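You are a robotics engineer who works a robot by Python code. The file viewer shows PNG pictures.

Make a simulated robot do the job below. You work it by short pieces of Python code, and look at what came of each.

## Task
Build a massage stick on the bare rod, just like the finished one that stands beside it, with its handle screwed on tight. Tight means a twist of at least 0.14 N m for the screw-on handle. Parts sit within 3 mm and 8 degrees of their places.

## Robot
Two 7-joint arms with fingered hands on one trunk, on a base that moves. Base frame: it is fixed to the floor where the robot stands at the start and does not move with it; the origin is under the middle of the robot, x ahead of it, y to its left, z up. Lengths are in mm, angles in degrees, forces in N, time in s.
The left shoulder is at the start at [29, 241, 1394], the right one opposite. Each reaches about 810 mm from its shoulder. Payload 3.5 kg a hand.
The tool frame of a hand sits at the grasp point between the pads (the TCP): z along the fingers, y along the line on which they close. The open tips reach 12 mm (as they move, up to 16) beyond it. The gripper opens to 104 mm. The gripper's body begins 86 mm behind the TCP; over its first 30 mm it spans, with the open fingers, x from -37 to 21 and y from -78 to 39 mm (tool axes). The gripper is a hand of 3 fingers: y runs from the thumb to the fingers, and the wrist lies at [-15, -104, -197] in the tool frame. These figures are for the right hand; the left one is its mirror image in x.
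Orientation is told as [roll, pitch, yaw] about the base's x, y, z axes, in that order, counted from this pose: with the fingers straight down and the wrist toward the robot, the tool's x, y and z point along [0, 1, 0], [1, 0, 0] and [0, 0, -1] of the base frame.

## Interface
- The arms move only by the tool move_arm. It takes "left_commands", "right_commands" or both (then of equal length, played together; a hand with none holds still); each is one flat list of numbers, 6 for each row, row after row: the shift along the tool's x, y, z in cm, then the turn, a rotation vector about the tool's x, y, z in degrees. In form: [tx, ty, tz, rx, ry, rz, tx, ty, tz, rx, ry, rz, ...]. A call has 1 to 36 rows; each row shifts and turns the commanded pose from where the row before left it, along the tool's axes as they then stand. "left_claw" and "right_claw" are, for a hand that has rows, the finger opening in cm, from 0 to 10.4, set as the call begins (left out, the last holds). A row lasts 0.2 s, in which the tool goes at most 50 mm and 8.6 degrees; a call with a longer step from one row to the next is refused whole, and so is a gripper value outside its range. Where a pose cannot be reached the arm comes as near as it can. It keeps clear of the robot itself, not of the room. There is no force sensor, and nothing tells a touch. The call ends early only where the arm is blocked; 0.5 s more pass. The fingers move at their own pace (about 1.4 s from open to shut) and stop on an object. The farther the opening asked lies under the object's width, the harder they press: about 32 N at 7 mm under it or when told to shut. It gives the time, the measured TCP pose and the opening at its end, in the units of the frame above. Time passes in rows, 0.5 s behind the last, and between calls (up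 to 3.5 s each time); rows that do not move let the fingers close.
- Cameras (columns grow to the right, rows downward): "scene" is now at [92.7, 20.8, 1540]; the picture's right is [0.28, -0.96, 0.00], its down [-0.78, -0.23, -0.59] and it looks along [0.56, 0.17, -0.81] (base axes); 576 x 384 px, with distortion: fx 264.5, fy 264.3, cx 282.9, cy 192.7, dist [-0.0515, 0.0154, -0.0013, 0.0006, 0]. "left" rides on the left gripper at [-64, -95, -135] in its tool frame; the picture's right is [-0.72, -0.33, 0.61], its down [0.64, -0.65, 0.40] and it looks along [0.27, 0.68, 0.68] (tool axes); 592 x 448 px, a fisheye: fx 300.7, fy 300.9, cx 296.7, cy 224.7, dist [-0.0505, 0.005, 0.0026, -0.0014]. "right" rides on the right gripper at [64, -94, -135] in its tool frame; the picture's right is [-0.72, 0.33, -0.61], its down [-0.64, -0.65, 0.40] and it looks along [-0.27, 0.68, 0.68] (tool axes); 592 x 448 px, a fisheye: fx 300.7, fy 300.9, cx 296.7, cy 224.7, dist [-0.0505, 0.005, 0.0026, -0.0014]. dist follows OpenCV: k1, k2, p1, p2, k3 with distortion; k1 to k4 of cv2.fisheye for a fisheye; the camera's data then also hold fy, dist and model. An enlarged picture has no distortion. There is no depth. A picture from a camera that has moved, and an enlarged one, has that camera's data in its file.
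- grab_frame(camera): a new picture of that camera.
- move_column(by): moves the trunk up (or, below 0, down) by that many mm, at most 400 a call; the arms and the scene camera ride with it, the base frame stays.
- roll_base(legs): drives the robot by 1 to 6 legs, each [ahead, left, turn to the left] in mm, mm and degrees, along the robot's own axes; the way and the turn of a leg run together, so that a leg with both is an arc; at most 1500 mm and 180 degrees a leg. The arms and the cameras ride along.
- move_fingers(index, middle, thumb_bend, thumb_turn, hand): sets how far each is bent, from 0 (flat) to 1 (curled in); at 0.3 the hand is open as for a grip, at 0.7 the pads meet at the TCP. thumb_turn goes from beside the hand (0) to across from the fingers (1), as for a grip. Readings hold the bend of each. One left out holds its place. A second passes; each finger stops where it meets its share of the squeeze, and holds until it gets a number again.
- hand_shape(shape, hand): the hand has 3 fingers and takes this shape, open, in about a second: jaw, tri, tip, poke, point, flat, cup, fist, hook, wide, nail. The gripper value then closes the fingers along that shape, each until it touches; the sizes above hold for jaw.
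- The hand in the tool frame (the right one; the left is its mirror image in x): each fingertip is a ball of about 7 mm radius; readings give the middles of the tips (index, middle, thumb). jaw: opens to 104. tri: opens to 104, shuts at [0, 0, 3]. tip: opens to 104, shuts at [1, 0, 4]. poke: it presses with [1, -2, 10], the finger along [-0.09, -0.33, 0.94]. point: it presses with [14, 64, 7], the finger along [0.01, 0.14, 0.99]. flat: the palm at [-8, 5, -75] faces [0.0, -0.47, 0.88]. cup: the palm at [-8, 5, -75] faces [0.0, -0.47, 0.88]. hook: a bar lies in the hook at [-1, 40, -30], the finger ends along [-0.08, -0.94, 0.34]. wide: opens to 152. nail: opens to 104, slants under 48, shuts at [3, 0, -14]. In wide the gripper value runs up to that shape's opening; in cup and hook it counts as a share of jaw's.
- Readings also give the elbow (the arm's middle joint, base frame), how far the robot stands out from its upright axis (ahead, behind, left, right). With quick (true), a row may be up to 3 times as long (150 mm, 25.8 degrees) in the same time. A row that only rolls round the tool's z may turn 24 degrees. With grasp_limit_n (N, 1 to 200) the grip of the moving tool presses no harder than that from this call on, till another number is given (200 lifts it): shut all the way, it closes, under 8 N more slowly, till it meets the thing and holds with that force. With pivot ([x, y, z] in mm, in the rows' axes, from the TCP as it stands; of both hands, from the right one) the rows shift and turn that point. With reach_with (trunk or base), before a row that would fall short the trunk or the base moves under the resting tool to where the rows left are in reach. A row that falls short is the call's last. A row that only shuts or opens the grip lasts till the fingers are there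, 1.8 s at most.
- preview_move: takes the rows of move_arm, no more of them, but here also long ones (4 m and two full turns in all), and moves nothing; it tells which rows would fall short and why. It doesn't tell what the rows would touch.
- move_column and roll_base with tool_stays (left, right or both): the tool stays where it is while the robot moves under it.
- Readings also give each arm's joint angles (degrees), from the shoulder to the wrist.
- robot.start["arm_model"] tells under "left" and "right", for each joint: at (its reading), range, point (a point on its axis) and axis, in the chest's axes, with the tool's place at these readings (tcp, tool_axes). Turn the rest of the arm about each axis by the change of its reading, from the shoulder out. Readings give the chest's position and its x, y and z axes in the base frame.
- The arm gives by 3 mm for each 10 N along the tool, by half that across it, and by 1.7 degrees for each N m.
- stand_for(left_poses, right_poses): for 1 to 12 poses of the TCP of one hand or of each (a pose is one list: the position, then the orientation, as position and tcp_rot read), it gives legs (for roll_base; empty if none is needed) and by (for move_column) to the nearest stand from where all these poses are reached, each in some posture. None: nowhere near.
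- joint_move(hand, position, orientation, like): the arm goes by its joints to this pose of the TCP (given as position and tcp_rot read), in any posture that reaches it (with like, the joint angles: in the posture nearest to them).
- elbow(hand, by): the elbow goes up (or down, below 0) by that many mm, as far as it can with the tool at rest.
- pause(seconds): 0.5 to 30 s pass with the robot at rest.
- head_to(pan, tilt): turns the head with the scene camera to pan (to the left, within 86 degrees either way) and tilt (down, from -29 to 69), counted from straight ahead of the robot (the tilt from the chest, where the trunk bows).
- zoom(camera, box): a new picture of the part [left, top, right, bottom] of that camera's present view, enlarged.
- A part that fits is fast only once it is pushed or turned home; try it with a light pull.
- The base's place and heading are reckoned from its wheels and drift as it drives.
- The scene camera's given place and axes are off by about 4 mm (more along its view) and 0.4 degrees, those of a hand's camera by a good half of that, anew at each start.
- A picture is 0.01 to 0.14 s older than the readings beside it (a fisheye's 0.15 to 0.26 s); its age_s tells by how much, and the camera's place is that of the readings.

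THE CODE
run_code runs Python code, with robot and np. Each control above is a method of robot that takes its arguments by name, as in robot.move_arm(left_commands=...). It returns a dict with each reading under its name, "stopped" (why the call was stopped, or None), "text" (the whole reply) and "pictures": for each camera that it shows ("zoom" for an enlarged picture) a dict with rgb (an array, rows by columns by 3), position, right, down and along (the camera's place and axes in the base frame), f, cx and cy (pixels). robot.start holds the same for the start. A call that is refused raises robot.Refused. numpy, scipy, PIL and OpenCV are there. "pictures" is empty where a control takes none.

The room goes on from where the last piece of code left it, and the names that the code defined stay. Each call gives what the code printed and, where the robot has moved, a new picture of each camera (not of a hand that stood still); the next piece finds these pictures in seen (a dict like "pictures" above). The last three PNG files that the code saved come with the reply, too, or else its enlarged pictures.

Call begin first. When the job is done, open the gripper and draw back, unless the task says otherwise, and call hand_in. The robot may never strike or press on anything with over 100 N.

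Request:
begin()

```text
The code runs in /workdir/runs/start0.
clock: 0.0
left_position: [324.7, 249.5, 1050.4]
left_tcp_rot: [-0.1, 0.0, 0.0]
left_width: 103.7
left_shape: jaw
left_bend: [0.3, 0.3, 0.3, 0.97]
left_fingertips: [[-5.6, 57.6, 3.0], [10.7, 59.0, 5.0], [-0.3, -58.9, 2.4]]
left_joint angles: [-12.2, 24.4, -4.7, 142.4, 11.4, -88.5, 21.9]
left_elbow: [-8.2, 360.8, 1121.6]
right_position: [455.7, -126.7, 1102.5]
right_tcp_rot: [0.0, 0.0, 0.0]
right_width: 103.2
right_shape: jaw
right_bend: [0.3, 0.3, 0.3, 0.97]
right_fingertips: [[5.7, 59.2, 3.4], [-10.9, 58.7, 4.2], [-1.1, -59.1, 1.5]]
right_joint angles: [31.9, 19.7, -37.1, 118.1, 11.6, -100.5, 42.1]
right_elbow: [195.5, -323.2, 1156.3]
trunk travel left (down, up): [-489.0, 265.0]
robot x, y, heading: [1.5, 0.4, 0.2]
stands out: [531.0, 240.0, 428.0, 396.0]
chest position: [9.1, -0.5, 1393.8]
chest axes: [[0.9997, 0.0, -0.0259], [0.0, 1.0, 0.0], [0.0259, 0.0, 0.9997]]
head pan, tilt: [16.4, 54.2]
at 0 s; pictures: scene, right, left
```

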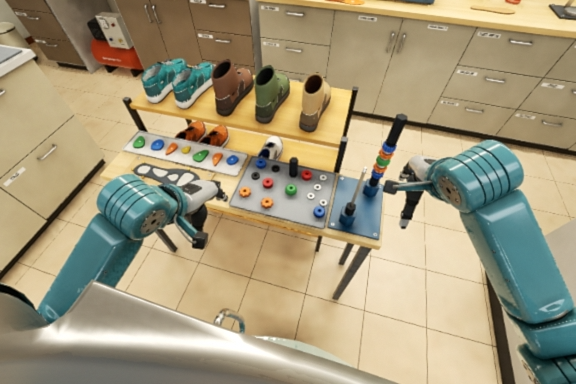

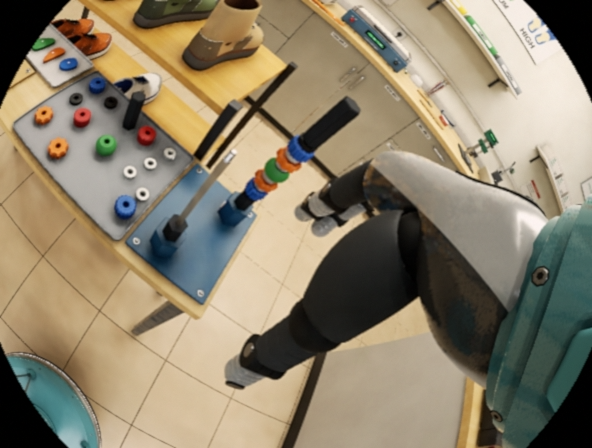

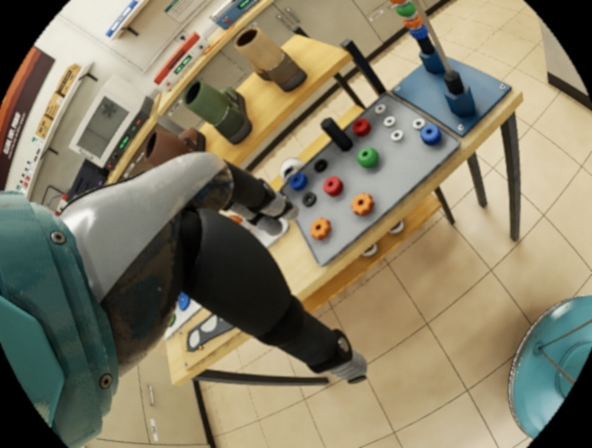

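```python
import json
print({k:(v if k not in('pictures','arm_model','text') else '...') for k,v in robot.start.items()})
print(robot.start['arm_model'])
for k,p in robot.start['pictures'].items():
    print(k,{a:b for a,b in p.items() if a!='rgb'})
z1=robot.zoom(camera='scene',box=[320,105,420,245])
z2=robot.zoom(camera='scene',box=[225,145,345,235])
z3=robot.zoom(camera='right',box=[190,80,370,240])
print(z1['text'])
print({a:b for a,b in z1['pictures']['zoom'].items() if a!='rgb'})
```

```text
{'stopped': None, 'text': '...', 'clock': 0.0, 'left_position': [324.7, 249.5, 1050.4], 'left_tcp_rot': [-0.1, 0.0, 0.0], 'left_width': 103.7, 'left_shape': 'jaw', 'left_bend': [0.3, 0.3, 0.3, 0.97], 'left_fingertips': [[-5.6, 57.6, 3.0], [10.7, 59.0, 5.0], [-0.3, -58.9, 2.4]], 'left_joint angles': [-12.2, 24.4, -4.7, 142.4, 11.4, -88.5, 21.9], 'left_elbow': [-8.2, 360.8, 1121.6], 'right_position': [455.7, -126.7, 1102.5], 'right_tcp_rot': [0.0, 0.0, 0.0], 'right_width': 103.2, 'right_shape': 'jaw', 'right_bend': [0.3, 0.3, 0.3, 0.97], 'right_fingertips': [[5.7, 59.2, 3.4], [-10.9, 58.7, 4.2], [-1.1, -59.1, 1.5]], 'right_joint angles': [31.9, 19.7, -37.1, 118.1, 11.6, -100.5, 42.1], 'right_elbow': [195.5, -323.2, 1156.3], 'trunk travel left (down, up)': [-489.0, 265.0], 'robot x, y, heading': [1.5, 0.4, 0.2], 'stands out': [531.0, 240.0, 428.0, 396.0], 'chest position': [9.1, -0.5, 1393.8], 'chest axes': [[0.9997, 0.0, -0.0259], [0.0, 1.0, 0.0], [0.0259, 0.0, 0.9997]], 'head pan, tilt': [16.4, 54.2], 'pictures': '...', 'arm_model': '...'}
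{'left': {'at': [-12.21, 24.4, -4.69, 142.44, 11.4, -88.53, 21.91], 'range': [[-66.0, 170.0], [-23.0, 147.0], [-147.0, 147.0], [2.0, 144.0], [-164.0, 164.0], [-115.0, 115.0], [-172.0, 172.0]], 'point': [[20.0, 173.5, 0.0], [20.0, 240.5, 0.0], [2.6, 277.9, -80.5], [-10.3, 363.0, -275.4], [74.5, 335.3, -247.0], [214.9, 264.7, -141.5], [249.2, 264.7, -184.6]], 'axis': [[0.0, -1.0, 0.0], [0.9774, 0.0, -0.2114], [0.1926, -0.4132, 0.8901], [-0.167, -0.9076, -0.3852], [-0.7421, 0.3729, -0.557], [-0.292, -0.9278, -0.2321], [-0.6223, 0.0, 0.7828]], 'slides': [False, False, False, False, False, False, False], 'tcp': [324.5, 249.6, -336.0], 'tool_axes': [[0.0, 1.0, 0.0], [0.9997, 0.0, 0.0259], [0.0259, 0.0, -0.9997]]}, 'right': {'at': [31.92, 19.7, -37.12, 118.07, 11.65, -100.47, 42.11], 'range': [[-66.0, 170.0], [-23.0, 147.0], [-147.0, 147.0], [2.0, 144.0], [-164.0, 164.0], [-115.0, 115.0], [-172.0, 172.0]], 'point': [[20.0, -173.5, 0.0], [20.0, -240.5, 0.0], [65.0, -271.0, -72.3], [192.7, -325.8, -233.8], [256.7, -267.9, -197.7], [343.4, -143.0, -84.9], [377.6, -143.0, -128.0]], 'axis': [[0.0, -1.0, 0.0], [-0.8487, 0.0, -0.5288], [0.4979, -0.337, -0.7991], [0.3701, -0.7507, 0.5472], [0.4578, 0.6599, 0.5957], [0.5256, -0.7414, 0.4173], [0.6219, 0.0002, -0.7831]], 'slides': [False, False, False, False, False, False, False], 'tcp': [452.8, -127.9, -279.4], 'tool_axes': [[-0.0007, 1.0, -0.0003], [0.9997, 0.0007, 0.0254], [0.0254, -0.0003, -0.9997]]}}
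scene {'position': array([  92.7,   20.8, 1540. ]), 'right': array([ 0.2829, -0.9592,  0.    ]), 'down': array([-0.7776, -0.2293, -0.5855]), 'along': array([ 0.5616,  0.1656, -0.8107]), 'f': 264.5, 'cx': 282.9, 'cy': 192.7, 'fy': 264.3, 'dist': array([-0.0515,  0.0154, -0.0013,  0.0006,  0.    ]), 'model': 'radial', 'age_s': 0.033}
right {'position': array([ 359.1,  -62.3, 1239. ]), 'right': array([ 0.3265, -0.7191,  0.6133]), 'down': array([-0.6523, -0.6411, -0.4044]), 'along': array([ 0.684 , -0.268 , -0.6785]), 'f': 300.7, 'cx': 296.7, 'cy': 224.7, 'fy': 300.9, 'dist': array([-0.0505,  0.005 ,  0.0026, -0.0014]), 'model': 'fisheye', 'age_s': 0.191}
left {'position': array([ 230.2,  185.7, 1185.4]), 'right': array([-0.3275, -0.7195, -0.6125]), 'down': array([-0.6536,  0.6406, -0.4031]), 'along': array([ 0.6824,  0.2683, -0.68  ]), 'f': 300.7, 'cx': 296.7, 'cy': 224.7, 'fy': 300.9, 'dist': array([-0.0505,  0.005 ,  0.0026, -0.0014]), 'model': 'fisheye', 'age_s': 0.238}
2.70 times; it has an f, cx and cy of its own
{'position': array([  92.7,   20.8, 1540. ]), 'right': array([ 0.2829, -0.9592,  0.    ]), 'down': array([-0.7776, -0.2293, -0.5855]), 'along': array([ 0.5616,  0.1656, -0.8107]), 'f': 713.5, 'cx': 49.9, 'cy': 240.2, 'age_s': 0.033}
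at 0 s; pictures: 002_zoom.png, 003_zoom.png, 004_zoom.png
```

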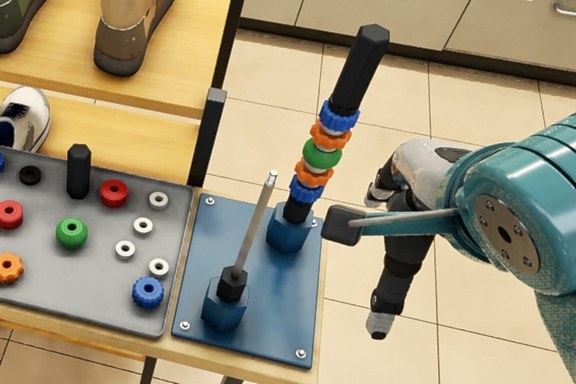

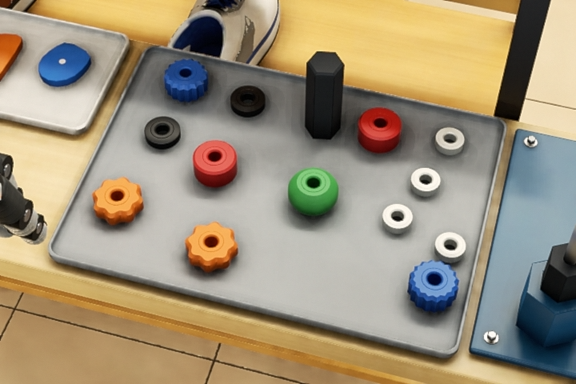

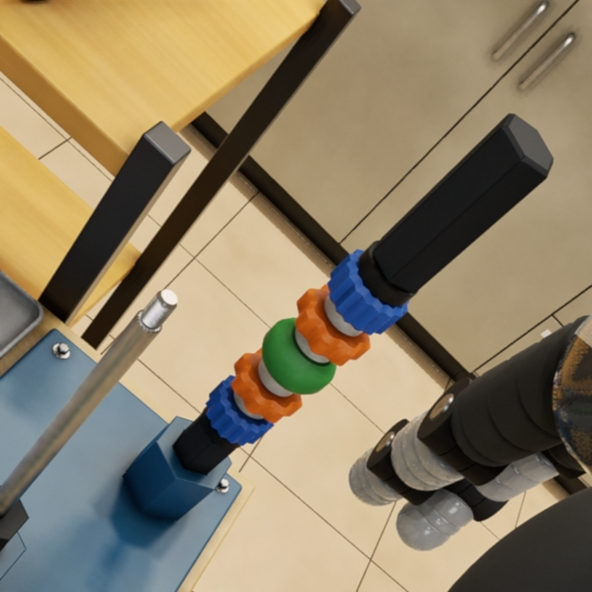

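```python
import cv2
from PIL import Image
from scipy.spatial.transform import Rotation as Rot
def ray(p,u,v):
    if p.get('model')=='fisheye':
        K=np.array([[p['f'],0,p['cx']],[0,p['fy'],p['cy']],[0,0,1]])
        x,y=cv2.fisheye.undistortPoints(np.array([[[u,v]]],float),K,np.array(p['dist'],float))[0,0]
    elif p.get('model')=='radial':
        K=np.array([[p['f'],0,p['cx']],[0,p['fy'],p['cy']],[0,0,1]])
        x,y=cv2.undistortPoints(np.array([[[u,v]]],float),K,np.array(p['dist'],float))[0,0]
    else:
        x,y=(u-p['cx'])/p['f'],(v-p['cy'])/p['f']
    d=x*np.array(p['right'])+y*np.array(p['down'])+np.array(p['along'])
    return np.array(p['position'],float),d/np.linalg.norm(d)
def proj(p,X):
    X=np.atleast_2d(np.array(X,float))-np.array(p['position'])
    c=np.stack([X@p['right'],X@p['down'],X@p['along']],1)
    if p.get('model')=='fisheye':
        r=np.hypot(c[:,0],c[:,1]);th=np.arctan2(r,c[:,2]);k=p['dist']
        td=th*(1+k[0]*th**2+k[1]*th**4+k[2]*th**6+k[3]*th**8)
        o=np.stack([p['f']*td*c[:,0]/r+p['cx'],p['fy']*td*c[:,1]/r+p['cy']],1)
    elif p.get('model')=='radial':
        K=np.array([[p['f'],0,p['cx']],[0,p['fy'],p['cy']],[0,0,1]])
        o=cv2.projectPoints(c,np.zeros(3),np.zeros(3),K,np.array(p['dist'],float))[0][:,0]
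    else:
        o=np.stack([p['f']*c[:,0]/c[:,2]+p['cx'],p['f']*c[:,1]/c[:,2]+p['cy']],1)
    return o if len(o)>1 else o[0]
def tri(obs):
    A=np.zeros((3,3));b=np.zeros(3);rs=[]
    for p,u,v in obs:
        o,d=ray(p,u,v);M=np.eye(3)-np.outer(d,d);A+=M;b+=M@o;rs.append((o,M))
    X=np.linalg.solve(A,b)
    return X,[round(float(np.linalg.norm(M@(X-o))),1) for o,M in rs]
def onz(p,u,v,z):
    o,d=ray(p,u,v);return o+d*(z-o[2])/d[2]
def Z(cam,box):
    return robot.zoom(camera=cam,box=[float(b) for b in box])['pictures']['zoom']
np.set_printoptions(precision=1,suppress=True)
S1=z1['pictures']['zoom'];S2=z2['pictures']['zoom'];R1=z3['pictures']['zoom']
print('rod tip',tri([(S1,273,175),(R1,168,298)]))
print('handle top',tri([(S1,374,33),(R1,527,146)]))
print('screw',tri([(S1,210,201),(R1,62,349)]))
print('green',tri([(S1,322,153),(R1,299,357)]))
R2=Z('right',[10,65,190,245])
L1=Z('left',[275,85,465,275])
R3=Z('right',[220,130,320,230])
```

```text
rod tip (array([ 541.2,  -50.1, 1070.8]), [1.3, 1.3])
handle top (array([ 704.4, -111.8, 1111.3]), [3.4, 3.4])
screw (array([700.2, -12.8, 837.1]), [3.5, 3.5])
green (array([ 642.9, -101.6, 1006.3]), [2.1, 2.1])
at 0 s; pictures: 005_zoom.png, 006_zoom.png, 007_zoom.png
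```

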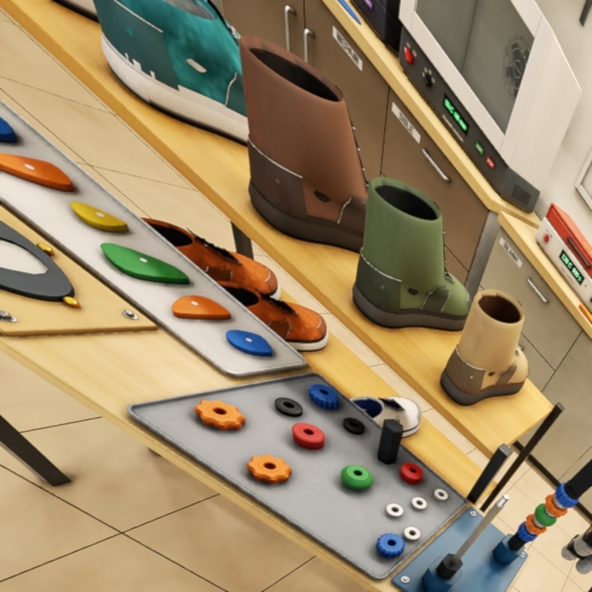

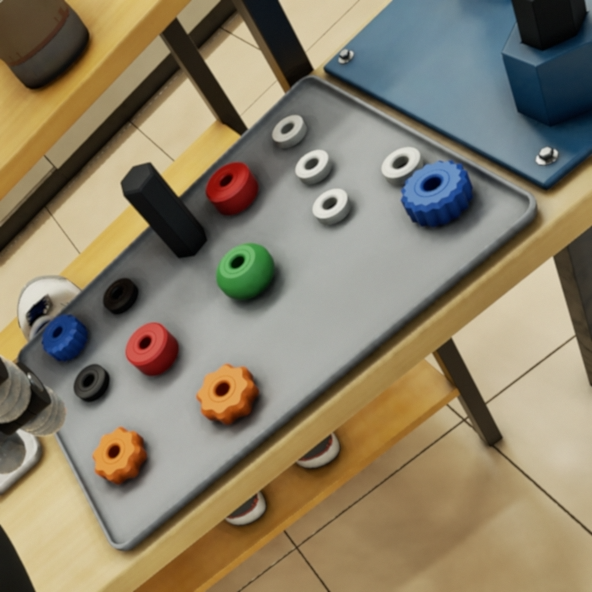

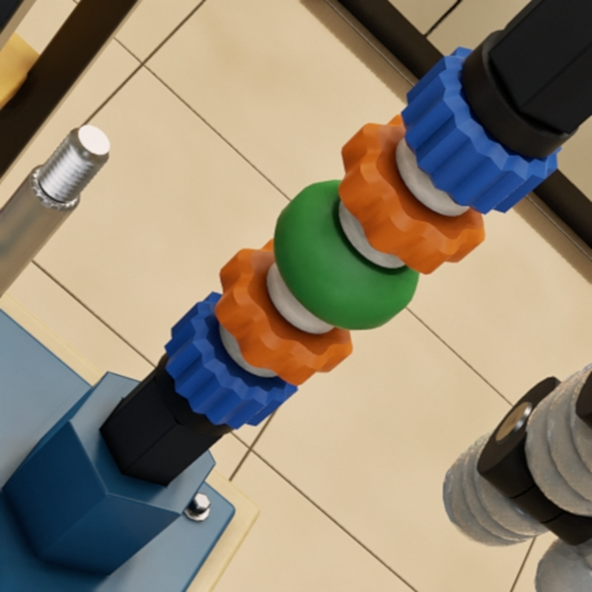

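```python
obs={
'blueA':[(S2,433,277),(L1,432,183),(R2,392,542)],
'blueB':[(S2,186,72),(L1,60,336),(R2,325,392)],
'orA':[(S2,212,241),(L1,223,389),(R2,270,465)],
'orB':[(S2,117,196),(L1,114,451),(R2,221,410)],
'green':[(S2,313,182),(L1,237,262),(R2,358,473)],
'redA':[(S2,215,156),(L1,147,343),(R2,310,432)],
'redB':[(S2,380,122),(L1,227,180),(R2,413,469)],
'blkA':[(S2,162,129),(L1,88,380),(R2,289,404)],
'blkB':[(S2,248,97),(L1,118,293),(R2,354,424)],
'w1':[(S2,450,245),(L1,401,162),(R2,412,532)],
'w2':[(S2,397,216),(L1,329,204),(R2,395,509)],
'w3':[(S2,425,179),(L1,312,164),(R2,419,502)],
'w4':[(S2,450,138),(L1,287,129),(R2,441,493)],
'handle':[(S2,325,62),(L1,138,177),(R2,394,426)],
}
P={}
for k,o in obs.items():
    X,e=tri(o);P[k]=X;print(k,X,e, tri(o[:2])[0], tri(o[1:])[0])
```

```text
blueA [576.7  40.5 796.3] [3.8, 1.5, 4.9] [579.5  38.  789.4] [577.2  42.1 797.5]
blueB [722.3 295.6 797.5] [2.7, 4.9, 5.9] [738.8 299.9 777.9] [724.  298.  795.9]
orA [560.8 216.9 795. ] [3.6, 2.0, 5.0] [564.7 217.  786. ] [562.6 218.7 794.4]
orB [581.3 304.5 796.4] [3.5, 1.9, 5.4] [577.  302.5 797.7] [583.8 306.2 795.6]
green [634.5 153.8 802.8] [3.5, 1.8, 4.3] [639.3 153.1 794.5] [636.1 155.6 802.3]
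redA [639.8 239.7 799.5] [2.6, 2.9, 5.1] [643.8 240.1 791.4] [641.7 241.4 798.5]
redB [714.  116.8 801.2] [4.1, 3.6, 6.5] [722.  115.  789.5] [715.9 118.9 800.7]
blkA [660.5 295.  792.5] [2.8, 2.7, 5.1] [663.2 295.6 786. ] [663.2 297.1 791.1]
blkB [715.5 235.5 791.7] [2.8, 3.2, 4.6] [725.2 236.6 779.3] [717.3 237.5 790.5]
w1 [618.2  35.1 785.6] [5.3, 1.7, 6.0] [623.3  31.7 775.9] [619.   37.4 786.9]
w2 [634.2  82.3 785.1] [4.8, 1.7, 5.4] [639.6  80.  775.4] [635.5  84.4 785.5]
w3 [675.9  68.2 787.1] [4.6, 2.5, 5.8] [683.1  65.4 776. ] [676.9  70.3 787.4]
w4 [725.9  57.6 786.8] [5.4, 3.0, 6.6] [735.9  54.2 773.4] [727.   60.2 787.1]
handle [711.5 165.8 861.1] [2.1, 2.9, 4.0] [718.5 165.4 852.8] [712.2 167.  860.7]
at 0 s; pictures: none, as the robot has not moved
```

```python
L2=Z('left',[370,0,530,160])
S3=Z('scene',[325,165,391,229])
R4=Z('right',[130,140,270,280])
```

```text
at 0 s; pictures: 008_zoom.png, 009_zoom.png, 010_zoom.png
```

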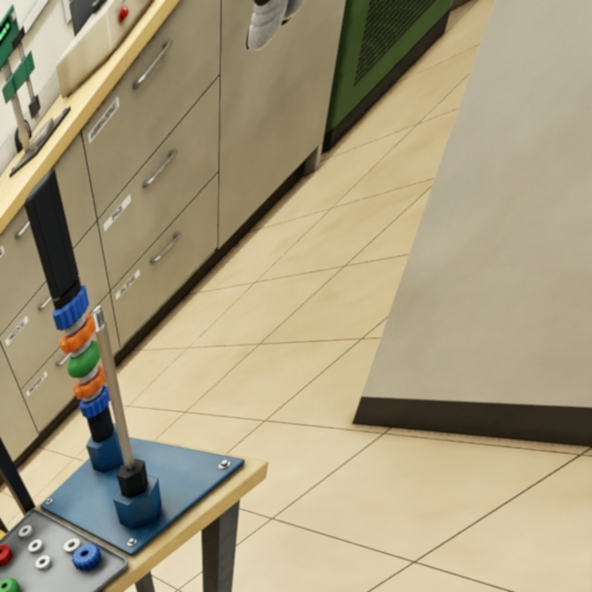

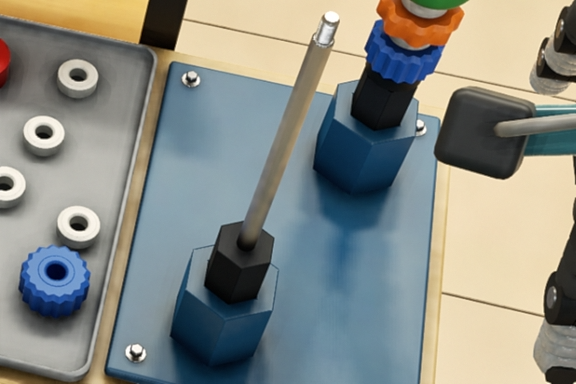

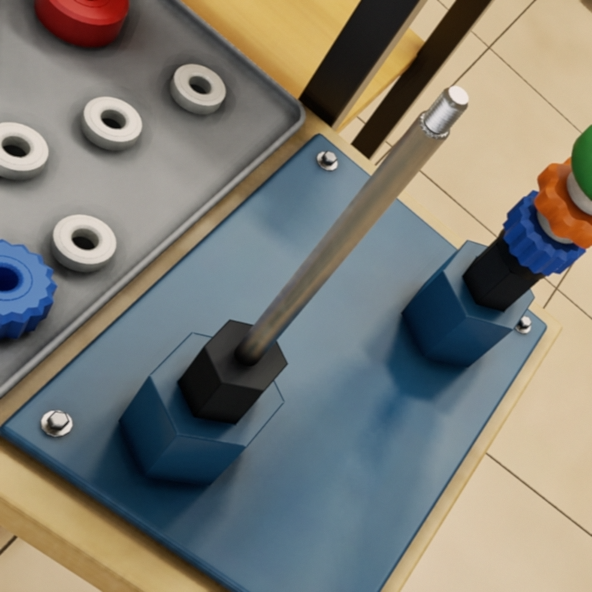

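```python
for n,o in {
 'tip':[(S3,331,17),(R4,458,95),(L2,98,311)],
 'base':[(S3,246,243),(R4,249,354),(L2,130,466)],
 'screwFL':[(S3,135,351),(R4,58,420),(L2,131,541)],
 'screwBL':[(S3,191,77),(R4,327,158),(L2,48,501)],
 'sampletop':[(S1,374,33),(R1,527,146),(L2,40,186)],
 'samplegreen':[(S1,322,153),(R1,299,357),(L2,83,359)],
 }.items():
    print(n,tri(o),tri(o[1:]))
```

```text
tip (array([ 580.5,  -51.8, 1032.4]), [3.7, 5.2, 2.6]) (array([ 579.8,  -49.5, 1033.2]), [3.6, 3.6])
base (array([578.1, -51.7, 862.3]), [4.9, 4.5, 0.5]) (array([578.2, -49.3, 864.5]), [2.0, 2.0])
screwFL (array([548.7, -12. , 779.8]), [5.1, 4.7, 0.4]) (array([549. ,  -9.7, 782.7]), [2.0, 2.0])
screwBL (array([747.8,  -9.7, 781.5]), [5.6, 5.7, 2.0]) (array([747.6,  -6.9, 783. ]), [3.2, 3.2])
sampletop (array([ 717.6, -114.6, 1102.8]), [3.5, 4.9, 2.9]) (array([ 712.7, -110.9, 1104. ]), [3.4, 3.4])
samplegreen (array([ 716.6, -114.4,  940.1]), [5.5, 5.1, 1.1]) (array([ 715.4, -111. ,  942.1]), [2.4, 2.4])
at 0 s; pictures: none, as the robot has not moved
```

```python
R0=np.array([[0,1,0],[1,0,0],[0,0,-1]],float).T
def RM(rpy): return Rot.from_euler('xyz',rpy,degrees=True).as_matrix()@R0
def RPY(R): return Rot.from_matrix(R@R0.T).as_euler('xyz',degrees=True)
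ST=dict(robot.start)
def upd(r):
    for k,v in r.items():
        if k not in('pictures','text'): ST[k]=v
    if r.get('stopped'): print('STOPPED:',r['stopped'])
    return r
def pose(h): return np.array(ST[h+'_position'],float),RM(ST[h+'_tcp_rot'])
def rows_between(p0,Ra,p1,Rb,step=40,astep=7.5,n=None):
    rv=Rot.from_matrix(Ra.T@Rb).as_rotvec()
    if n is None: n=max(1,int(np.ceil(max(np.linalg.norm(p1-p0)/step,np.degrees(np.linalg.norm(rv))/astep)-1e-9)))
    out=[]
    for i in range(n):
        Ri=Ra@Rot.from_rotvec(rv*i/n).as_matrix()
        out.append(list(Ri.T@(p1-p0)/n/10)+list(np.degrees(rv/n)))
    return out
def plan(h,wps,step=40,astep=7.5):
    p,R=pose(h);rows=[]
    for w in wps:
        p1=np.array(w[0],float);R1_=R if w[1] is None else (RM(w[1]) if np.size(w[1])==3 else w[1])
        rows+=rows_between(p,R,p1,R1_,w[2] if len(w)>2 else step,astep);p,R=p1,R1_
    return rows
def flat(rows): return [float(x) for r in rows for x in r]
def show(h): print(h,ST[h+'_position'],ST[h+'_tcp_rot'],'w',ST[h+'_width'],'j',ST[h+'_joint angles'],'t',ST['clock'])
def go(h,wps,claw=None,step=40,astep=7.5,quiet=False,**kw):
    rows=plan(h,wps,step,astep)
    for i in range(0,len(rows),36):
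        a={h+'_commands':flat(rows[i:i+36])}
        if claw is not None: a[h+'_claw']=claw
        r=upd(robot.move_arm(**a,**kw))
        if r.get('stopped'): print(r['text']);break
    if not quiet: show(h)
    return r
def prev(h,wps,**kw):
    r=robot.preview_move(**{h+'_commands':flat(plan(h,wps,150,25))});print(r['text']);return r
lp=[[580,-50,1080,0,0,0],[580,-50,975,0,0,0],[724,298,785,0,0,0],[727,60,783,0,0,0],[577,41,785,0,0,-70],[712,166,850,0,0,0],[583,306,785,0,0,0],[580,-50,1130,0,0,0]]
print(robot.stand_for(left_poses=lp)['text'])
print(robot.stand_for(right_poses=lp)['text'])
```

```text
legs: [[75.0, -75.0, 0.0]]
by: -300.0
legs: [[150.0, 225.0, 0.0]]
by: -400.0
at 0 s; pictures: scene
```

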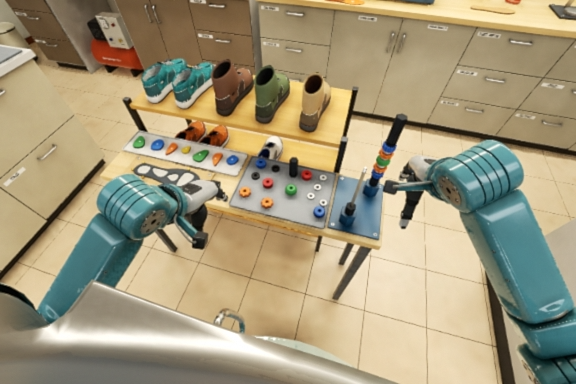

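```python
r=upd(robot.head_to(pan=-45,tilt=50));HR=r['pictures']['scene'];Image.fromarray(HR['rgb']).save('hr.png')
r=upd(robot.head_to(pan=60,tilt=50));HL=r['pictures']['scene'];Image.fromarray(HL['rgb']).save('hl.png')
r=upd(robot.head_to(pan=5,tilt=52));H0=r['pictures']['scene']
print(r['text'])
```

```text
Traceback (most recent call last):
  File "code7", line 2, in <module>
    r=upd(robot.head_to(pan=-45,tilt=50));HR=r['pictures']['scene'];Image.fromarray(HR['rgb']).save('hr.png')
                                             ~~~~~~~~~~~~~^^^^^^^^^
KeyError: 'scene'
at 2 s; pictures: scene
```

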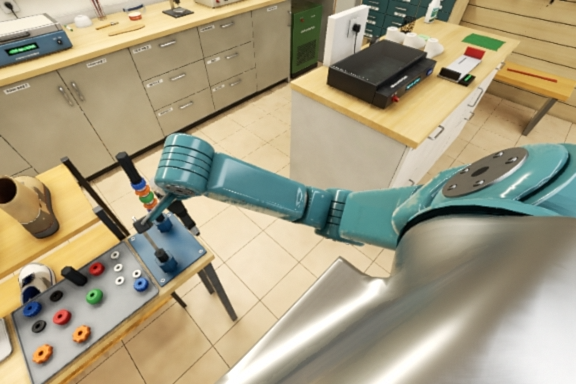

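```python
def G(cam): return robot.grab_frame(camera=cam)['pictures'][cam]
HR=seen['scene']
print(onz(HR,408,148,900),onz(HR,293,85,900))
r=upd(robot.head_to(pan=5,tilt=52));print(r['text'])
AM=robot.start['arm_model']
def fk(h,q):
    m=AM[h];T=np.eye(4);pts=[]
    for i in range(7):
        a=np.array(m['axis'][i]);a=a/np.linalg.norm(a);p=np.array(m['point'][i])
        pts.append(T[:3,:3]@p+T[:3,3])
        Ri=Rot.from_rotvec(a*np.radians(q[i]-m['at'][i])).as_matrix()
        Ti=np.eye(4);Ti[:3,:3]=Ri;Ti[:3,3]=p-Ri@p;T=T@Ti
    return T[:3,:3]@np.array(m['tcp'])+T[:3,3],T[:3,:3]@np.array(m['tool_axes']).T,pts
def chest(): return np.array(ST['chest position']),np.array(ST['chest axes']).T
cp,cR=chest();p,R,pts=fk('left',ST['left_joint angles']);print(cp+cR@p,RPY(cR@R),[cp+cR@x for x in pts])
```

```text
[ 282.2 -928.1  900. ] [ 913.4 -963.7  900. ]
clock: 3.3
left_position: [324.7, 249.5, 1050.4]
left_tcp_rot: [-0.1, 0.0, 0.0]
left_width: 103.7
left_shape: jaw
left_bend: [0.3, 0.3, 0.3, 0.97]
left_fingertips: [[-5.6, 57.6, 3.0], [10.7, 59.0, 5.0], [-0.3, -58.9, 2.4]]
left_joint angles: [-12.2, 24.4, -4.7, 142.4, 11.4, -88.5, 21.9]
left_elbow: [-8.2, 360.8, 1121.6]
right_position: [455.7, -126.7, 1102.5]
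right_tcp_rot: [0.0, 0.0, 0.0]
right_width: 103.2
right_shape: jaw
right_bend: [0.3, 0.3, 0.3, 0.97]
right_fingertips: [[5.7, 59.2, 3.4], [-10.9, 58.7, 4.2], [-1.1, -59.1, 1.5]]
right_joint angles: [31.9, 19.7, -37.1, 118.1, 11.6, -100.5, 42.1]
right_elbow: [195.5, -323.2, 1156.3]
trunk travel left (down, up): [-489.0, 265.0]
robot x, y, heading: [1.5, 0.4, 0.2]
stands out: [531.0, 240.0, 428.0, 396.0]
chest position: [9.1, -0.5, 1393.8]
chest axes: [[0.9997, 0.0, -0.0259], [0.0, 1.0, 0.0], [0.0259, 0.0, 0.9997]]
head pan, tilt: [5.0, 51.9]
[ 324.9  249.1 1049.4] [ 0.  0. -0.] [array([  29.1,  173. , 1393.3]), array([  29.1,  240. , 1393.3]), array([   9.6,  277.4, 1313.3]), array([  -8.3,  362.5, 1118.7]), array([  77.2,  334.8, 1144.9]), array([ 220.4,  264.2, 1246.6]), array([ 253.6,  264.2, 1202.7])]
at 3 s; pictures: scene
```

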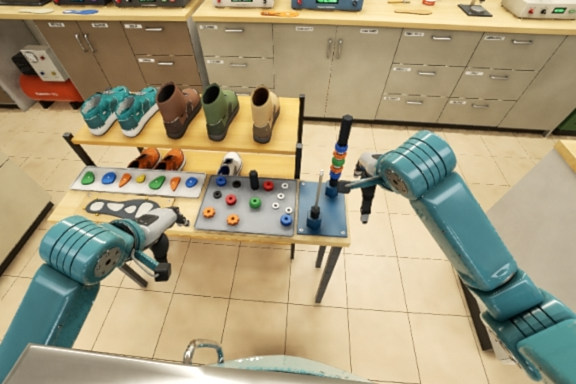

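```python
from scipy.optimize import least_squares
def ik(h,p,R,cp,cR,q0=None):
    m=AM[h];rg=np.array(m['range']);mid=rg.mean(1);half=(rg[:,1]-rg[:,0])/2
    pl=cR.T@(np.array(p)-cp);Rl=cR.T@R
    if q0 is None:q0=np.array(m['at'])
    def f(q):
        a,B,_=fk(h,q)
        return np.r_[(a-pl),np.degrees(Rot.from_matrix(B.T@Rl).as_rotvec())*3,((q-mid)/half)**4*1.0]
    s=least_squares(f,np.clip(q0,rg[:,0]+1,rg[:,1]-1),bounds=(rg[:,0],rg[:,1]),max_nfev=60)
    q=s.x;return q,np.linalg.norm(s.fun[:6]),np.min(np.minimum(q-rg[:,0],rg[:,1]-q))
tests=[([580,-50,1060],-35),([580,-50,975],-35),([580,-50,1150],-35),([724,298,785],0),([727,60,783],-35),([577,41,785],-80),([583,306,785],0),([580,-50,1090],30),([580,-50,1090],-100)]
for dx,dy,dz in [(130,0,-200),(130,-60,-200),(150,-60,-150),(170,-60,-120),(100,-60,-250)]:
    cp=np.array([9.1+dx,dy,1393.8+dz]);print(dx,dy,dz,[ (round(e),round(m)) for q,e,m in [ik('left',p,RM([0,0,y]),cp,cR) for p,y in tests]])
```

```text
130 0 -200 [(0, 35), (0, 34), (0, 32), (0, 40), (0, 29), (0, 43), (0, 37), (0, 16), (0, 33)]
130 -60 -200 [(0, 29), (0, 34), (0, 26), (0, 50), (0, 33), (0, 46), (0, 41), (0, 26), (0, 30)]
150 -60 -150 [(0, 27), (0, 30), (0, 30), (0, 48), (0, 34), (0, 53), (0, 45), (44, 0), (0, 31)]
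170 -60 -120 [(0, 25), (0, 28), (0, 26), (0, 48), (0, 38), (0, 53), (0, 47), (35, 0), (0, 34)]
100 -60 -250 [(0, 31), (0, 26), (0, 30), (0, 45), (0, 34), (0, 40), (0, 42), (0, 25), (0, 30)]
at 3 s; pictures: none, as the robot has not moved
```

```python
go('right',[([400,-200,1150],None),([360,-320,1200],None)])
go('left',[([390,250,1200],None)])
r=upd(robot.roll_base(legs=[[130,-20,0]]))
r=upd(robot.move_column(by=-200));print(r['text'])
```

```text
right [359.3, -320.1, 1201.4] [0.1, -0.1, 0.1] w 103.5 j [11.0, 64.3, 3.1, 141.9, 55.5, -92.4, 44.0] t 5.1
left [390.5, 250.2, 1199.8] [0.2, 0.1, 0.1] w 103.7 j [29.8, 36.0, -12.4, 138.8, 36.1, -115.2, 37.8] t 6.5
clock: 11.1
left_position: [531.0, 230.9, 986.7]
left_tcp_rot: [-0.1, 2.2, 0.0]
left_width: 103.7
left_shape: jaw
left_bend: [0.3, 0.3, 0.3, 0.97]
left_fingertips: [[-5.6, 57.6, 3.0], [10.7, 59.0, 5.0], [-0.3, -58.9, 2.4]]
left_joint angles: [32.8, 41.3, -12.7, 144.0, 41.2, -114.5, 44.1]
left_elbow: [323.0, 415.8, 991.5]
right_position: [504.2, -341.0, 976.5]
right_tcp_rot: [-0.1, 4.4, 0.1]
right_width: 103.5
right_shape: jaw
right_bend: [0.3, 0.3, 0.3, 0.97]
right_fingertips: [[5.7, 59.2, 3.4], [-10.9, 58.7, 4.2], [-1.1, -59.1, 1.5]]
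right_joint angles: [8.1, 69.1, 6.4, 144.0, 57.5, -89.1, 47.0]
right_elbow: [228.1, -541.9, 1086.1]
trunk travel left (down, up): [-289.0, 465.0]
robot x, y, heading: [131.2, -19.6, 0.1]
stands out: [477.0, 240.0, 507.0, 599.0]
chest position: [180.9, -19.1, 1194.0]
chest axes: [[0.9905, 0.0, -0.1373], [0.0, 1.0, 0.0], [0.1373, 0.0, 0.9905]]
head pan, tilt: [5.0, 51.9]
the right hand was carried 13.0 mm aside
at 11 s; pictures: scene, right, left
```

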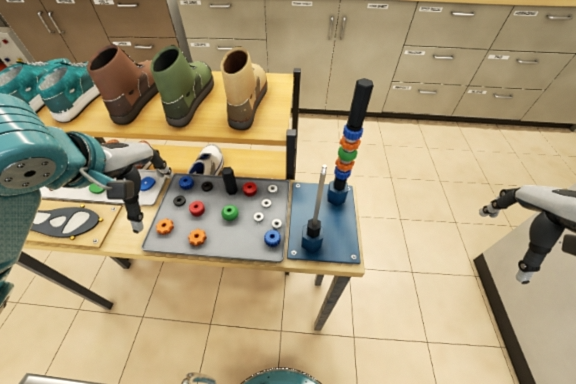

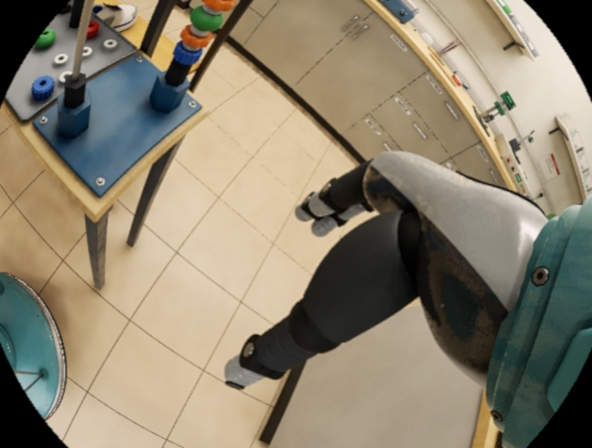

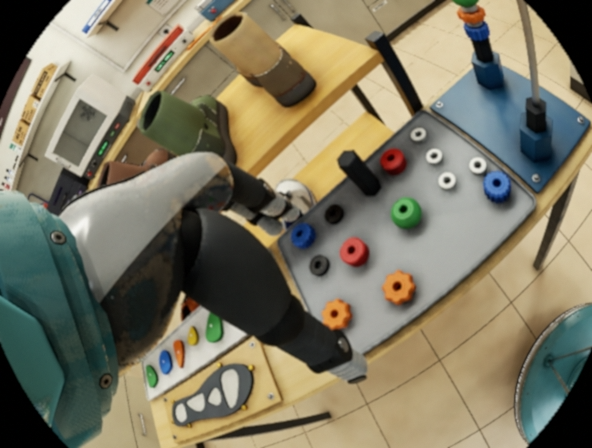

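```python
cp0,cR=chest()
tests=[([580,-50,1060],-35),([580,-50,975],-35),([580,-50,1150],-35),([724,298,785],0),([727,60,783],-35),([577,41,785],-80),([583,306,785],0),([583,306,1000],0),([600,150,1080],-20),([580,-50,1090],10),([580,-50,1090],-100)]
for dx,dy,dz in [(0,0,0),(-40,0,0),(-70,0,0),(-70,-40,0),(-100,0,0),(-40,0,50)]:
    cp=cp0+[dx,dy,dz];print(dx,dy,dz,[ (round(e),round(m)) for q,e,m in [ik('left',p,RM([0,0,y]),cp,cR) for p,y in tests]])
```

```text
0 0 0 [(0, 31), (0, 27), (0, 27), (0, 45), (0, 31), (0, 47), (0, 29), (0, 13), (0, 19), (0, 28), (0, 38)]
-40 0 0 [(0, 27), (0, 28), (0, 40), (0, 43), (0, 26), (0, 45), (0, 37), (0, 22), (0, 27), (0, 28), (0, 37)]
-70 0 0 [(0, 31), (0, 32), (0, 29), (0, 44), (0, 28), (0, 40), (0, 44), (0, 29), (0, 24), (0, 19), (0, 33)]
-70 -40 0 [(0, 29), (0, 29), (0, 29), (0, 43), (0, 32), (0, 44), (0, 47), (0, 31), (0, 33), (0, 24), (0, 31)]
-100 0 0 [(0, 29), (0, 34), (0, 37), (0, 36), (9, 9), (0, 38), (0, 47), (0, 28), (0, 20), (0, 15), (0, 28)]
-40 0 50 [(0, 30), (0, 32), (0, 32), (0, 41), (0, 29), (0, 40), (0, 45), (0, 23), (0, 22), (0, 24), (0, 37)]
at 11 s; pictures: none, as the robot has not moved
```

```python
r=upd(robot.roll_base(legs=[[-50,0,0]]));print(ST['robot x, y, heading'],ST['chest position']);show('left');show('right')
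CAM={}
for h in('left','right'):
    p=G(h);t,R=pose(h)
    CAM[h]=(R.T@(p['position']-t),R.T@np.stack([p['right'],p['down'],p['along']],1));print(h,CAM[h][0],np.round(CAM[h][1].T,3).tolist())
def campose(h,c,target,roll,uv=(0,0)):
    # camera at c; target seen at angle offsets uv (deg, right/down)
    a=np.array(target,float)-c;a/=np.linalg.norm(a)
    r=np.cross(a,[0,0,1]);r/=np.linalg.norm(r);d=np.cross(a,r)
    C=np.stack([r,d,a],1)@Rot.from_euler('z',roll,degrees=True).as_matrix()@Rot.from_euler('yx',[-uv[0],uv[1]],degrees=True).as_matrix()
    R=C@CAM[h][1].T;return np.array(c,float)-R@CAM[h][0],R
cp,cR=chest()
for c in([520,-300,960],[480,-280,960],[560,-330,960]):
  for roll in range(-180,180,30):
    t,R=campose('right',np.array(c,float),[680,-90,940],roll,(-15,0))
    q,e,m=ik('right',t,R,cp,cR,ST['right_joint angles'])
    if e<2: print(c,roll,t,RPY(R),round(m),q, 'wrist',t+R@[-15,-104,-197])
```

```text
[81.2, -20.3, 0.1] [130.1, -19.5, 1194.5]
left [478.8, 231.4, 986.9] [-0.1, 2.2, 0.0] w 103.7 j [32.7, 41.3, -12.8, 144.0, 41.0, -114.4, 44.1] t 12.2
right [453.1, -340.4, 975.8] [-0.1, 4.4, 0.1] w 103.5 j [8.0, 69.1, 6.4, 144.0, 57.4, -89.0, 46.9] t 12.2
left [ -63.3  -93.6 -134.1] [[-0.72, -0.327, 0.612], [0.64, -0.654, 0.404], [0.268, 0.682, 0.68]]
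right [  65.   -94.5 -134.8] [[-0.719, 0.326, -0.614], [-0.641, -0.653, 0.405], [-0.269, 0.684, 0.678]]
[520, -300, 960] -180 [ 591.9 -139.7  981.7] [-118.4   44.    95.8] 24 [ 40.4  59.  -63.4 120.4 -27.6  -6.4 -57.5] wrist [ 425.5 -288.   996. ]
[520, -300, 960] -150 [ 610.6 -152.5  997. ] [-94.9  21.2 106.5] 24 [ 51.2  62.1 -67.6 119.9  12.7  -3.1 -60. ] wrist [ 448.8 -302.2 1032.8]
[520, -300, 960] -120 [ 632.3 -168.9  998.9] [-77.3  -3.2 107. ] 31 [  30.8   50.   -31.6  113.2   95.7  -25.6 -119.7] wrist [ 483.1 -326.6 1051.1]
[520, -300, 960] -90 [ 651.4 -184.5  987.1] [-57.8 -26.5  99.5] 41 [  27.2   33.6  -12.2  102.6   95.8  -47.3 -100.9] wrist [ 519.1 -354.5 1046. ]
[520, -300, 960] -60 [ 662.5 -195.2  964.5] [-28.3 -44.9  79.5] 50 [ 29.4  27.1  -6.3  90.6  99.7 -55.3 -82.9] wrist [ 547.2 -378.5 1018.9]
[520, -300, 960] -30 [ 662.9 -198.   937.3] [ 16.  -49.9  43.8] 45 [ 30.1  22.3  -2.2  80.1 102.3 -59.6 -64.4] wrist [ 559.9 -392.1  977. ]
[520, -300, 960] 0 [ 652.3 -192.3  912.8] [ 54.2 -37.4  14.5] 43 [ 28.1  20.3  -1.8  74.  106.5 -58.8 -44.3] wrist [ 553.7 -391.8  931.6]
[520, -300, 960] 30 [ 633.6 -179.5  897.5] [ 77.8 -16.    1.2] 44 [ 23.2  21.3  -6.1  74.5 113.3 -52.6 -21.7] wrist [ 530.4 -377.5  894.8]
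[520, -300, 960] 60 [ 611.8 -163.1  895.5] [95.6  8.2 -2.3] 44 [ 16.2  21.4  -8.7  81.5 114.4 -45.4   6.5] wrist [ 496.2 -353.2  876.5]
[520, -300, 960] 90 [ 592.8 -147.5  907.4] [114.8  32.3   2.2] 45 [  9.1  22.  -10.8  92.4 108.9 -37.8  41.8] wrist [ 460.2 -325.3  881.6]
[520, -300, 960] 120 [ 581.6 -136.8  930. ] [145.3  52.5  21. ] 40 [  5.1  26.1 -15.4 104.4  98.2 -29.4  85.7] wrist [ 432.1 -301.3  908.7]
[520, -300, 960] 150 [ 581.3 -134.   957.1] [-161.4   58.5   63.7] 29 [  2.   16.   -6.2 114.6  76.  -42.5 132.6] wrist [ 419.4 -287.6  950.6]
[480, -280, 960] -180 [ 576.4 -133.3  982.2] [-118.5   43.8   86.5] 16 [ 32.9  54.9 -60.1 127.6 -24.8 -23.  -66.1] wrist [ 388.6 -253.2  995.8]
[480, -280, 960] -150 [ 592.8 -148.9  997.5] [-95.1  21.1  97.3] 15 [ 33.9  56.7 -52.  128.6   1.5 -19.7 -56.5] wrist [ 409.2 -271.  1032.6]
[480, -280, 960] -120 [ 611.7 -168.6  999.5] [-77.4  -3.3  97.9] 20 [ 30.8  55.8 -40.  123.9  41.9 -16.  -64.3] wrist [ 439.1 -300.6 1050.9]
[480, -280, 960] -90 [ 628.  -187.   987.6] [-57.9 -26.7  90.4] 29 [ 21.1  42.7 -18.1 115.3  81.4 -29.3 -81.8] wrist [ 470.2 -333.8 1045.9]
[480, -280, 960] -60 [ 637.4 -199.3  965.1] [-28.4 -45.1  70.4] 39 [ 20.5  37.2 -12.5 105.2  96.6 -34.8 -72.4] wrist [ 494.2 -361.9 1018.8]
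[480, -280, 960] -30 [ 637.3 -202.   937.9] [ 16.1 -50.1  34.6] 48 [ 18.6  26.6  -3.5  96.1  99.5 -44.  -56.6] wrist [ 504.6 -377.3  976.9]
[480, -280, 960] 0 [ 627.8 -194.6  913.4] [ 54.3 -37.5   5.2] 46 [ 16.2  22.8  -2.3  90.2 104.9 -44.  -38.7] wrist [ 498.7 -375.9  931.4]
[480, -280, 960] 30 [ 611.5 -179.   898.1] [ 78.  -16.1  -8. ] 46 [ 12.1  23.2  -6.7  89.3 112.8 -37.5 -18.8] wrist [ 478.1 -358.   894.6]
[480, -280, 960] 60 [ 592.6 -159.4  896.1] [ 95.8   8.1 -11.5] 45 [  6.7  21.9  -9.6  93.6 113.  -30.9   7.8] wrist [ 448.2 -328.5  876.3]
[480, -280, 960] 90 [ 576.3 -140.9  907.9] [115.   32.1  -6.9] 40 [  0.6  17.   -8.7 101.9  98.1 -28.1  47.2] wrist [ 417.1 -295.2  881.4]
[480, -280, 960] 120 [ 566.9 -128.7  930.5] [145.5  52.4  12. ] 32 [ -2.1  20.6 -14.9 111.9  77.4 -20.9  99.6] wrist [ 393.1 -267.1  908.5]
[480, -280, 960] 150 [ 567.  -125.9  957.7] [-161.5   58.3   54.4] 23 [ -5.3   3.2  -3.7 121.3  59.7 -42.1 136. ] wrist [ 382.7 -251.7  950.4]
[560, -330, 960] -180 [ 600.8 -159.2  981.9] [-118.4   43.9  106.5] 34 [ 36.2  59.  -52.  110.5 -37.   17.8 -48. ] wrist [ 464.9 -335.8  995.9]
[560, -330, 960] -150 [ 621.5 -168.3  997.2] [-95.   21.2 117.2] 35 [ 76.9  64.4 -95.1 108.7  15.5  18.7 -56.3] wrist [ 490.5 -345.5 1032.7]
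[560, -330, 960] -120 [ 645.9 -180.3  999.1] [-77.3  -3.2 117.8] 33 [  31.9   41.1  -20.5  100.1  110.2  -49.1 -139. ] wrist [ 528.6 -363.1 1051. ]
[560, -330, 960] -90 [ 667.5 -192.1  987.3] [-57.8 -26.6 110.3] 53 [  36.7   32.4  -13.7   86.9  108.6  -61.6 -114.5] wrist [ 569.2 -383.8 1046. ]
[560, -330, 960] -60 [ 680.5 -200.5  964.7] [-28.3 -45.   90.3] 44 [ 41.3  25.3  -7.8  71.7 106.8 -70.7 -93.7] wrist [ 601.3 -402.1 1018.8]
[560, -330, 960] -30 [ 681.4 -203.2  937.6] [ 16.  -50.   54.5] 39 [ 44.2  20.8  -3.6  57.7 105.7 -75.6 -74.4] wrist [ 616.3 -413.1  977. ]
[560, -330, 960] 0 [ 669.9 -199.5  913. ] [ 54.2 -37.4  25.2] 38 [ 43.5  18.2  -0.9  49.6 105.8 -76.6 -53.3] wrist [ 610.2 -413.9  931.6]
[560, -330, 960] 30 [ 649.2 -190.4  897.7] [ 77.9 -16.   12. ] 40 [ 37.3  16.6   1.   52.4 106.1 -74.2 -26.9] wrist [ 584.7 -404.2  894.8]
[560, -330, 960] 60 [ 624.7 -178.3  895.7] [95.7  8.2  8.4] 39 [ 27.5  15.9   0.9  64.2 106.2 -68.7   4.7] wrist [ 546.5 -386.6  876.4]
[560, -330, 960] 90 [ 603.1 -166.6  907.6] [114.8  32.2  13. ] 44 [ 18.1  21.4  -6.8  79.2 111.1 -57.1  38.5] wrist [ 506.  -365.9  881.5]
[560, -330, 960] 120 [ 590.2 -158.2  930.2] [145.4  52.5  31.8] 44 [ 11.   21.2  -4.9  93.8 102.3 -53.7  79.1] wrist [ 473.9 -347.6  908.6]
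[560, -330, 960] 150 [ 589.3 -155.5  957.3] [-161.5   58.4   74.4] 39 [ 10.7  32.7 -13.9 105.  103.5 -42.2 119.4] wrist [ 458.8 -336.6  950.5]
at 12 s; pictures: scene, right, left
```

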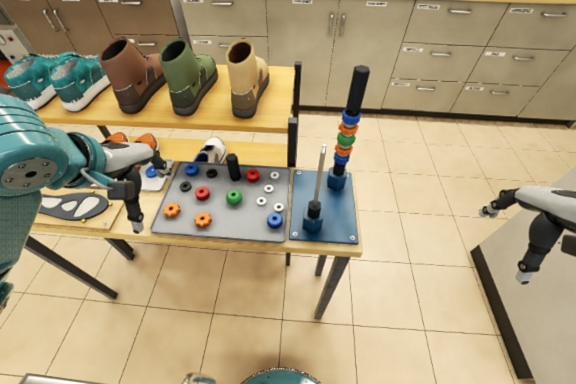

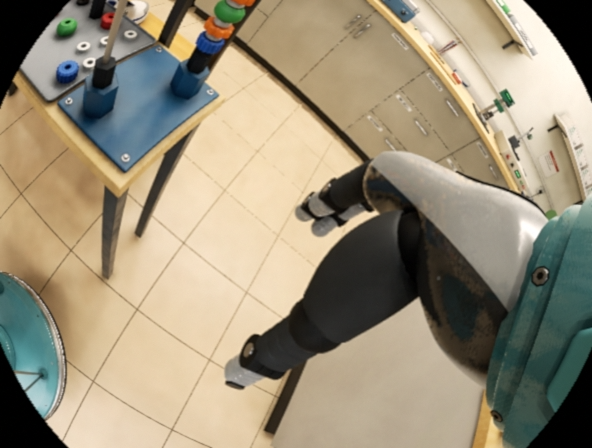

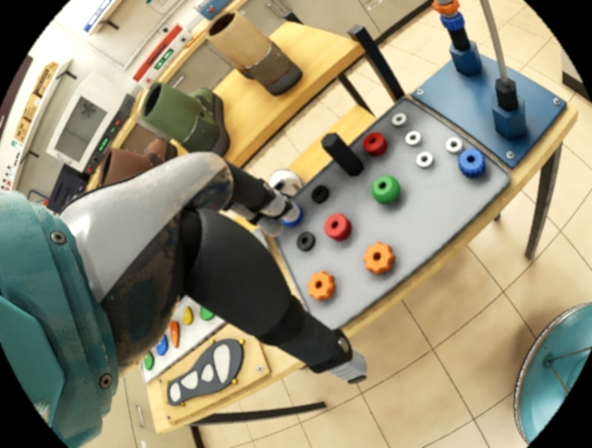

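```python
t,R=campose('right',np.array([560,-345,945.]),[680,-90,945],-15,(-18,0));print(t,RPY(R))
wps=[([560,-340,960],Rot.from_matrix(R@pose('right')[1].T).__pow__(0.5).as_matrix()@pose('right')[1]),(t,R)]
prev('right',wps)
go('right',wps,claw=0.5)
```

```text
[ 681.6 -218.1  924.3] [ 40.8 -49.9  33.5]
every row is in reach
right fingertips at the last pose, as now bent (base frame): [[708.0, -193.0, 969.0], [723.0, -198.0, 963.0], [650.0, -238.0, 878.0]]
right [681.5, -219.1, 924.8] [40.6, -50.1, 33.8] w 5.4 j [45.9, 20.2, -2.1, 45.3, 112.5, -78.3, -71.3] t 15.2
at 15 s; pictures: scene, right
```

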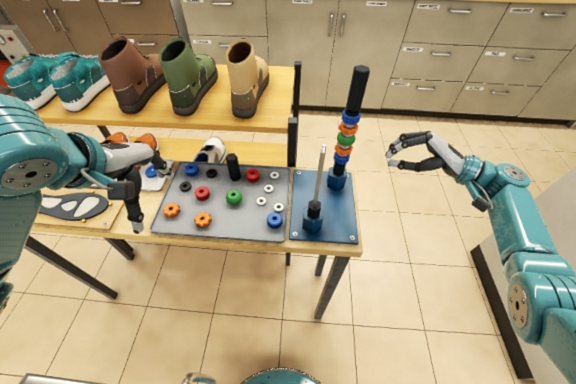

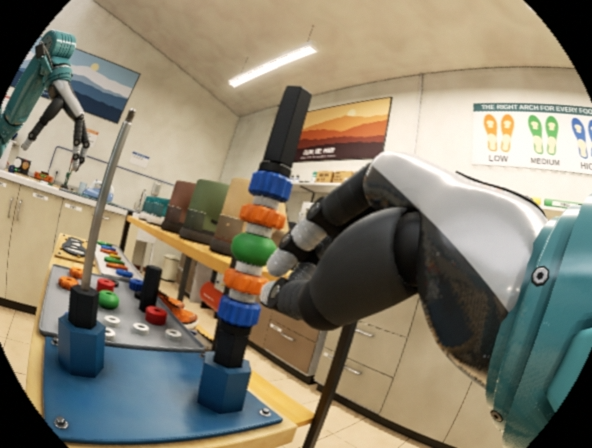

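```python
def ZP(cam,X,half_mm,base=None):
    # zoom around 3D point X
    p=base or G(cam);u,v=proj(p,X);d=np.linalg.norm(np.array(X)-p['position'])
    h=max(half_mm/d*p['f'],p['rgb'].shape[1]/12.)
    W,H=p['rgb'].shape[1],p['rgb'].shape[0]
    hv=h if cam!='scene' else h*2/3
    if cam=='scene': h=max(h*1.5,W/12.);hv=h*2/3
    return Z(cam,[max(0,u-h),max(0,v-hv),min(W,u+h),min(H,v+hv)])
def ortho(p,C,ex,ey,w,h,s=6,grid=10,lab=None):
    # sample picture on plane C+a*ex+b*ey ; a right, b up
    a=(np.arange(int(w*s))-w*s/2+.5)/s;b=-(np.arange(int(h*s))-h*s/2+.5)/s
    A,B=np.meshgrid(a,b);X=np.array(C,float)+A.reshape(-1,1)*np.array(ex)+B.reshape(-1,1)*np.array(ey)
    uv=proj(p,X).reshape(len(b),len(a),2).astype(np.float32)
    im=cv2.remap(np.ascontiguousarray(p['rgb']),uv[...,0],uv[...,1],cv2.INTER_CUBIC)
    if grid:
        o=lab if lab is not None else (0,0)
        for k in np.arange(np.ceil((o[1]-h/2)/grid)*grid,o[1]+h/2,grid):
            y=int(round(h*s/2-(k-o[1])*s-.5));cv2.line(im,(0,y),(10,y),(255,0,255),1);cv2.line(im,(im.shape[1]-10,y),(im.shape[1],y),(255,0,255),1);cv2.putText(im,'%d'%k,(12,y+4),0,0.4,(255,0,255),1)
        for k in np.arange(np.ceil((o[0]-w/2)/grid)*grid,o[0]+w/2,grid):
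            x=int(round(w*s/2+(k-o[0])*s-.5));cv2.line(im,(x,0),(x,10),(255,0,255),1);cv2.putText(im,'%d'%k,(x-10,22),0,0.4,(255,0,255),1)
    return im
def side(p,C,w,h,s=6,grid=10):
    C=np.array(C,float);d=C-p['position'];d[2]=0;d/=np.linalg.norm(d);ex=np.cross(d,[0,0,1])
    return ortho(p,C,ex,[0,0,1],w,h,s,grid,(0,C[2]))
def bright(im,g=0.6): return (255*(im/255.)**g).astype(np.uint8)
def save(n,*ims):
    H=max(i.shape[0] for i in ims);Image.fromarray(np.hstack([np.pad(i,((0,H-i.shape[0]),(0,4),(0,0))) for i in ims])).save(n)
pr=G('right')
SA=np.array([715,-112,0.])
za=ZP('right',SA+[0,0,895],60,pr);zb=ZP('right',SA+[0,0,985],60,pr);zc=ZP('right',SA+[0,0,1060],60,pr)
save('a.png',bright(side(za,SA+[0,0,895],70,110,6)),bright(side(zb,SA+[0,0,985],70,110,6)),bright(side(zc,SA+[0,0,1060],70,110,6)))
RD=np.array([580,-50,0.])
zd=ZP('right',RD+[0,0,1010],40,pr);ze=ZP('right',RD+[0,0,860],40,pr)
save('b.png',side(zd,RD+[0,0,1010],50,70,9),bright(side(ze,RD+[0,0,860],50,70,9)))
```

```text
at 15 s; pictures: a.png, b.png
```

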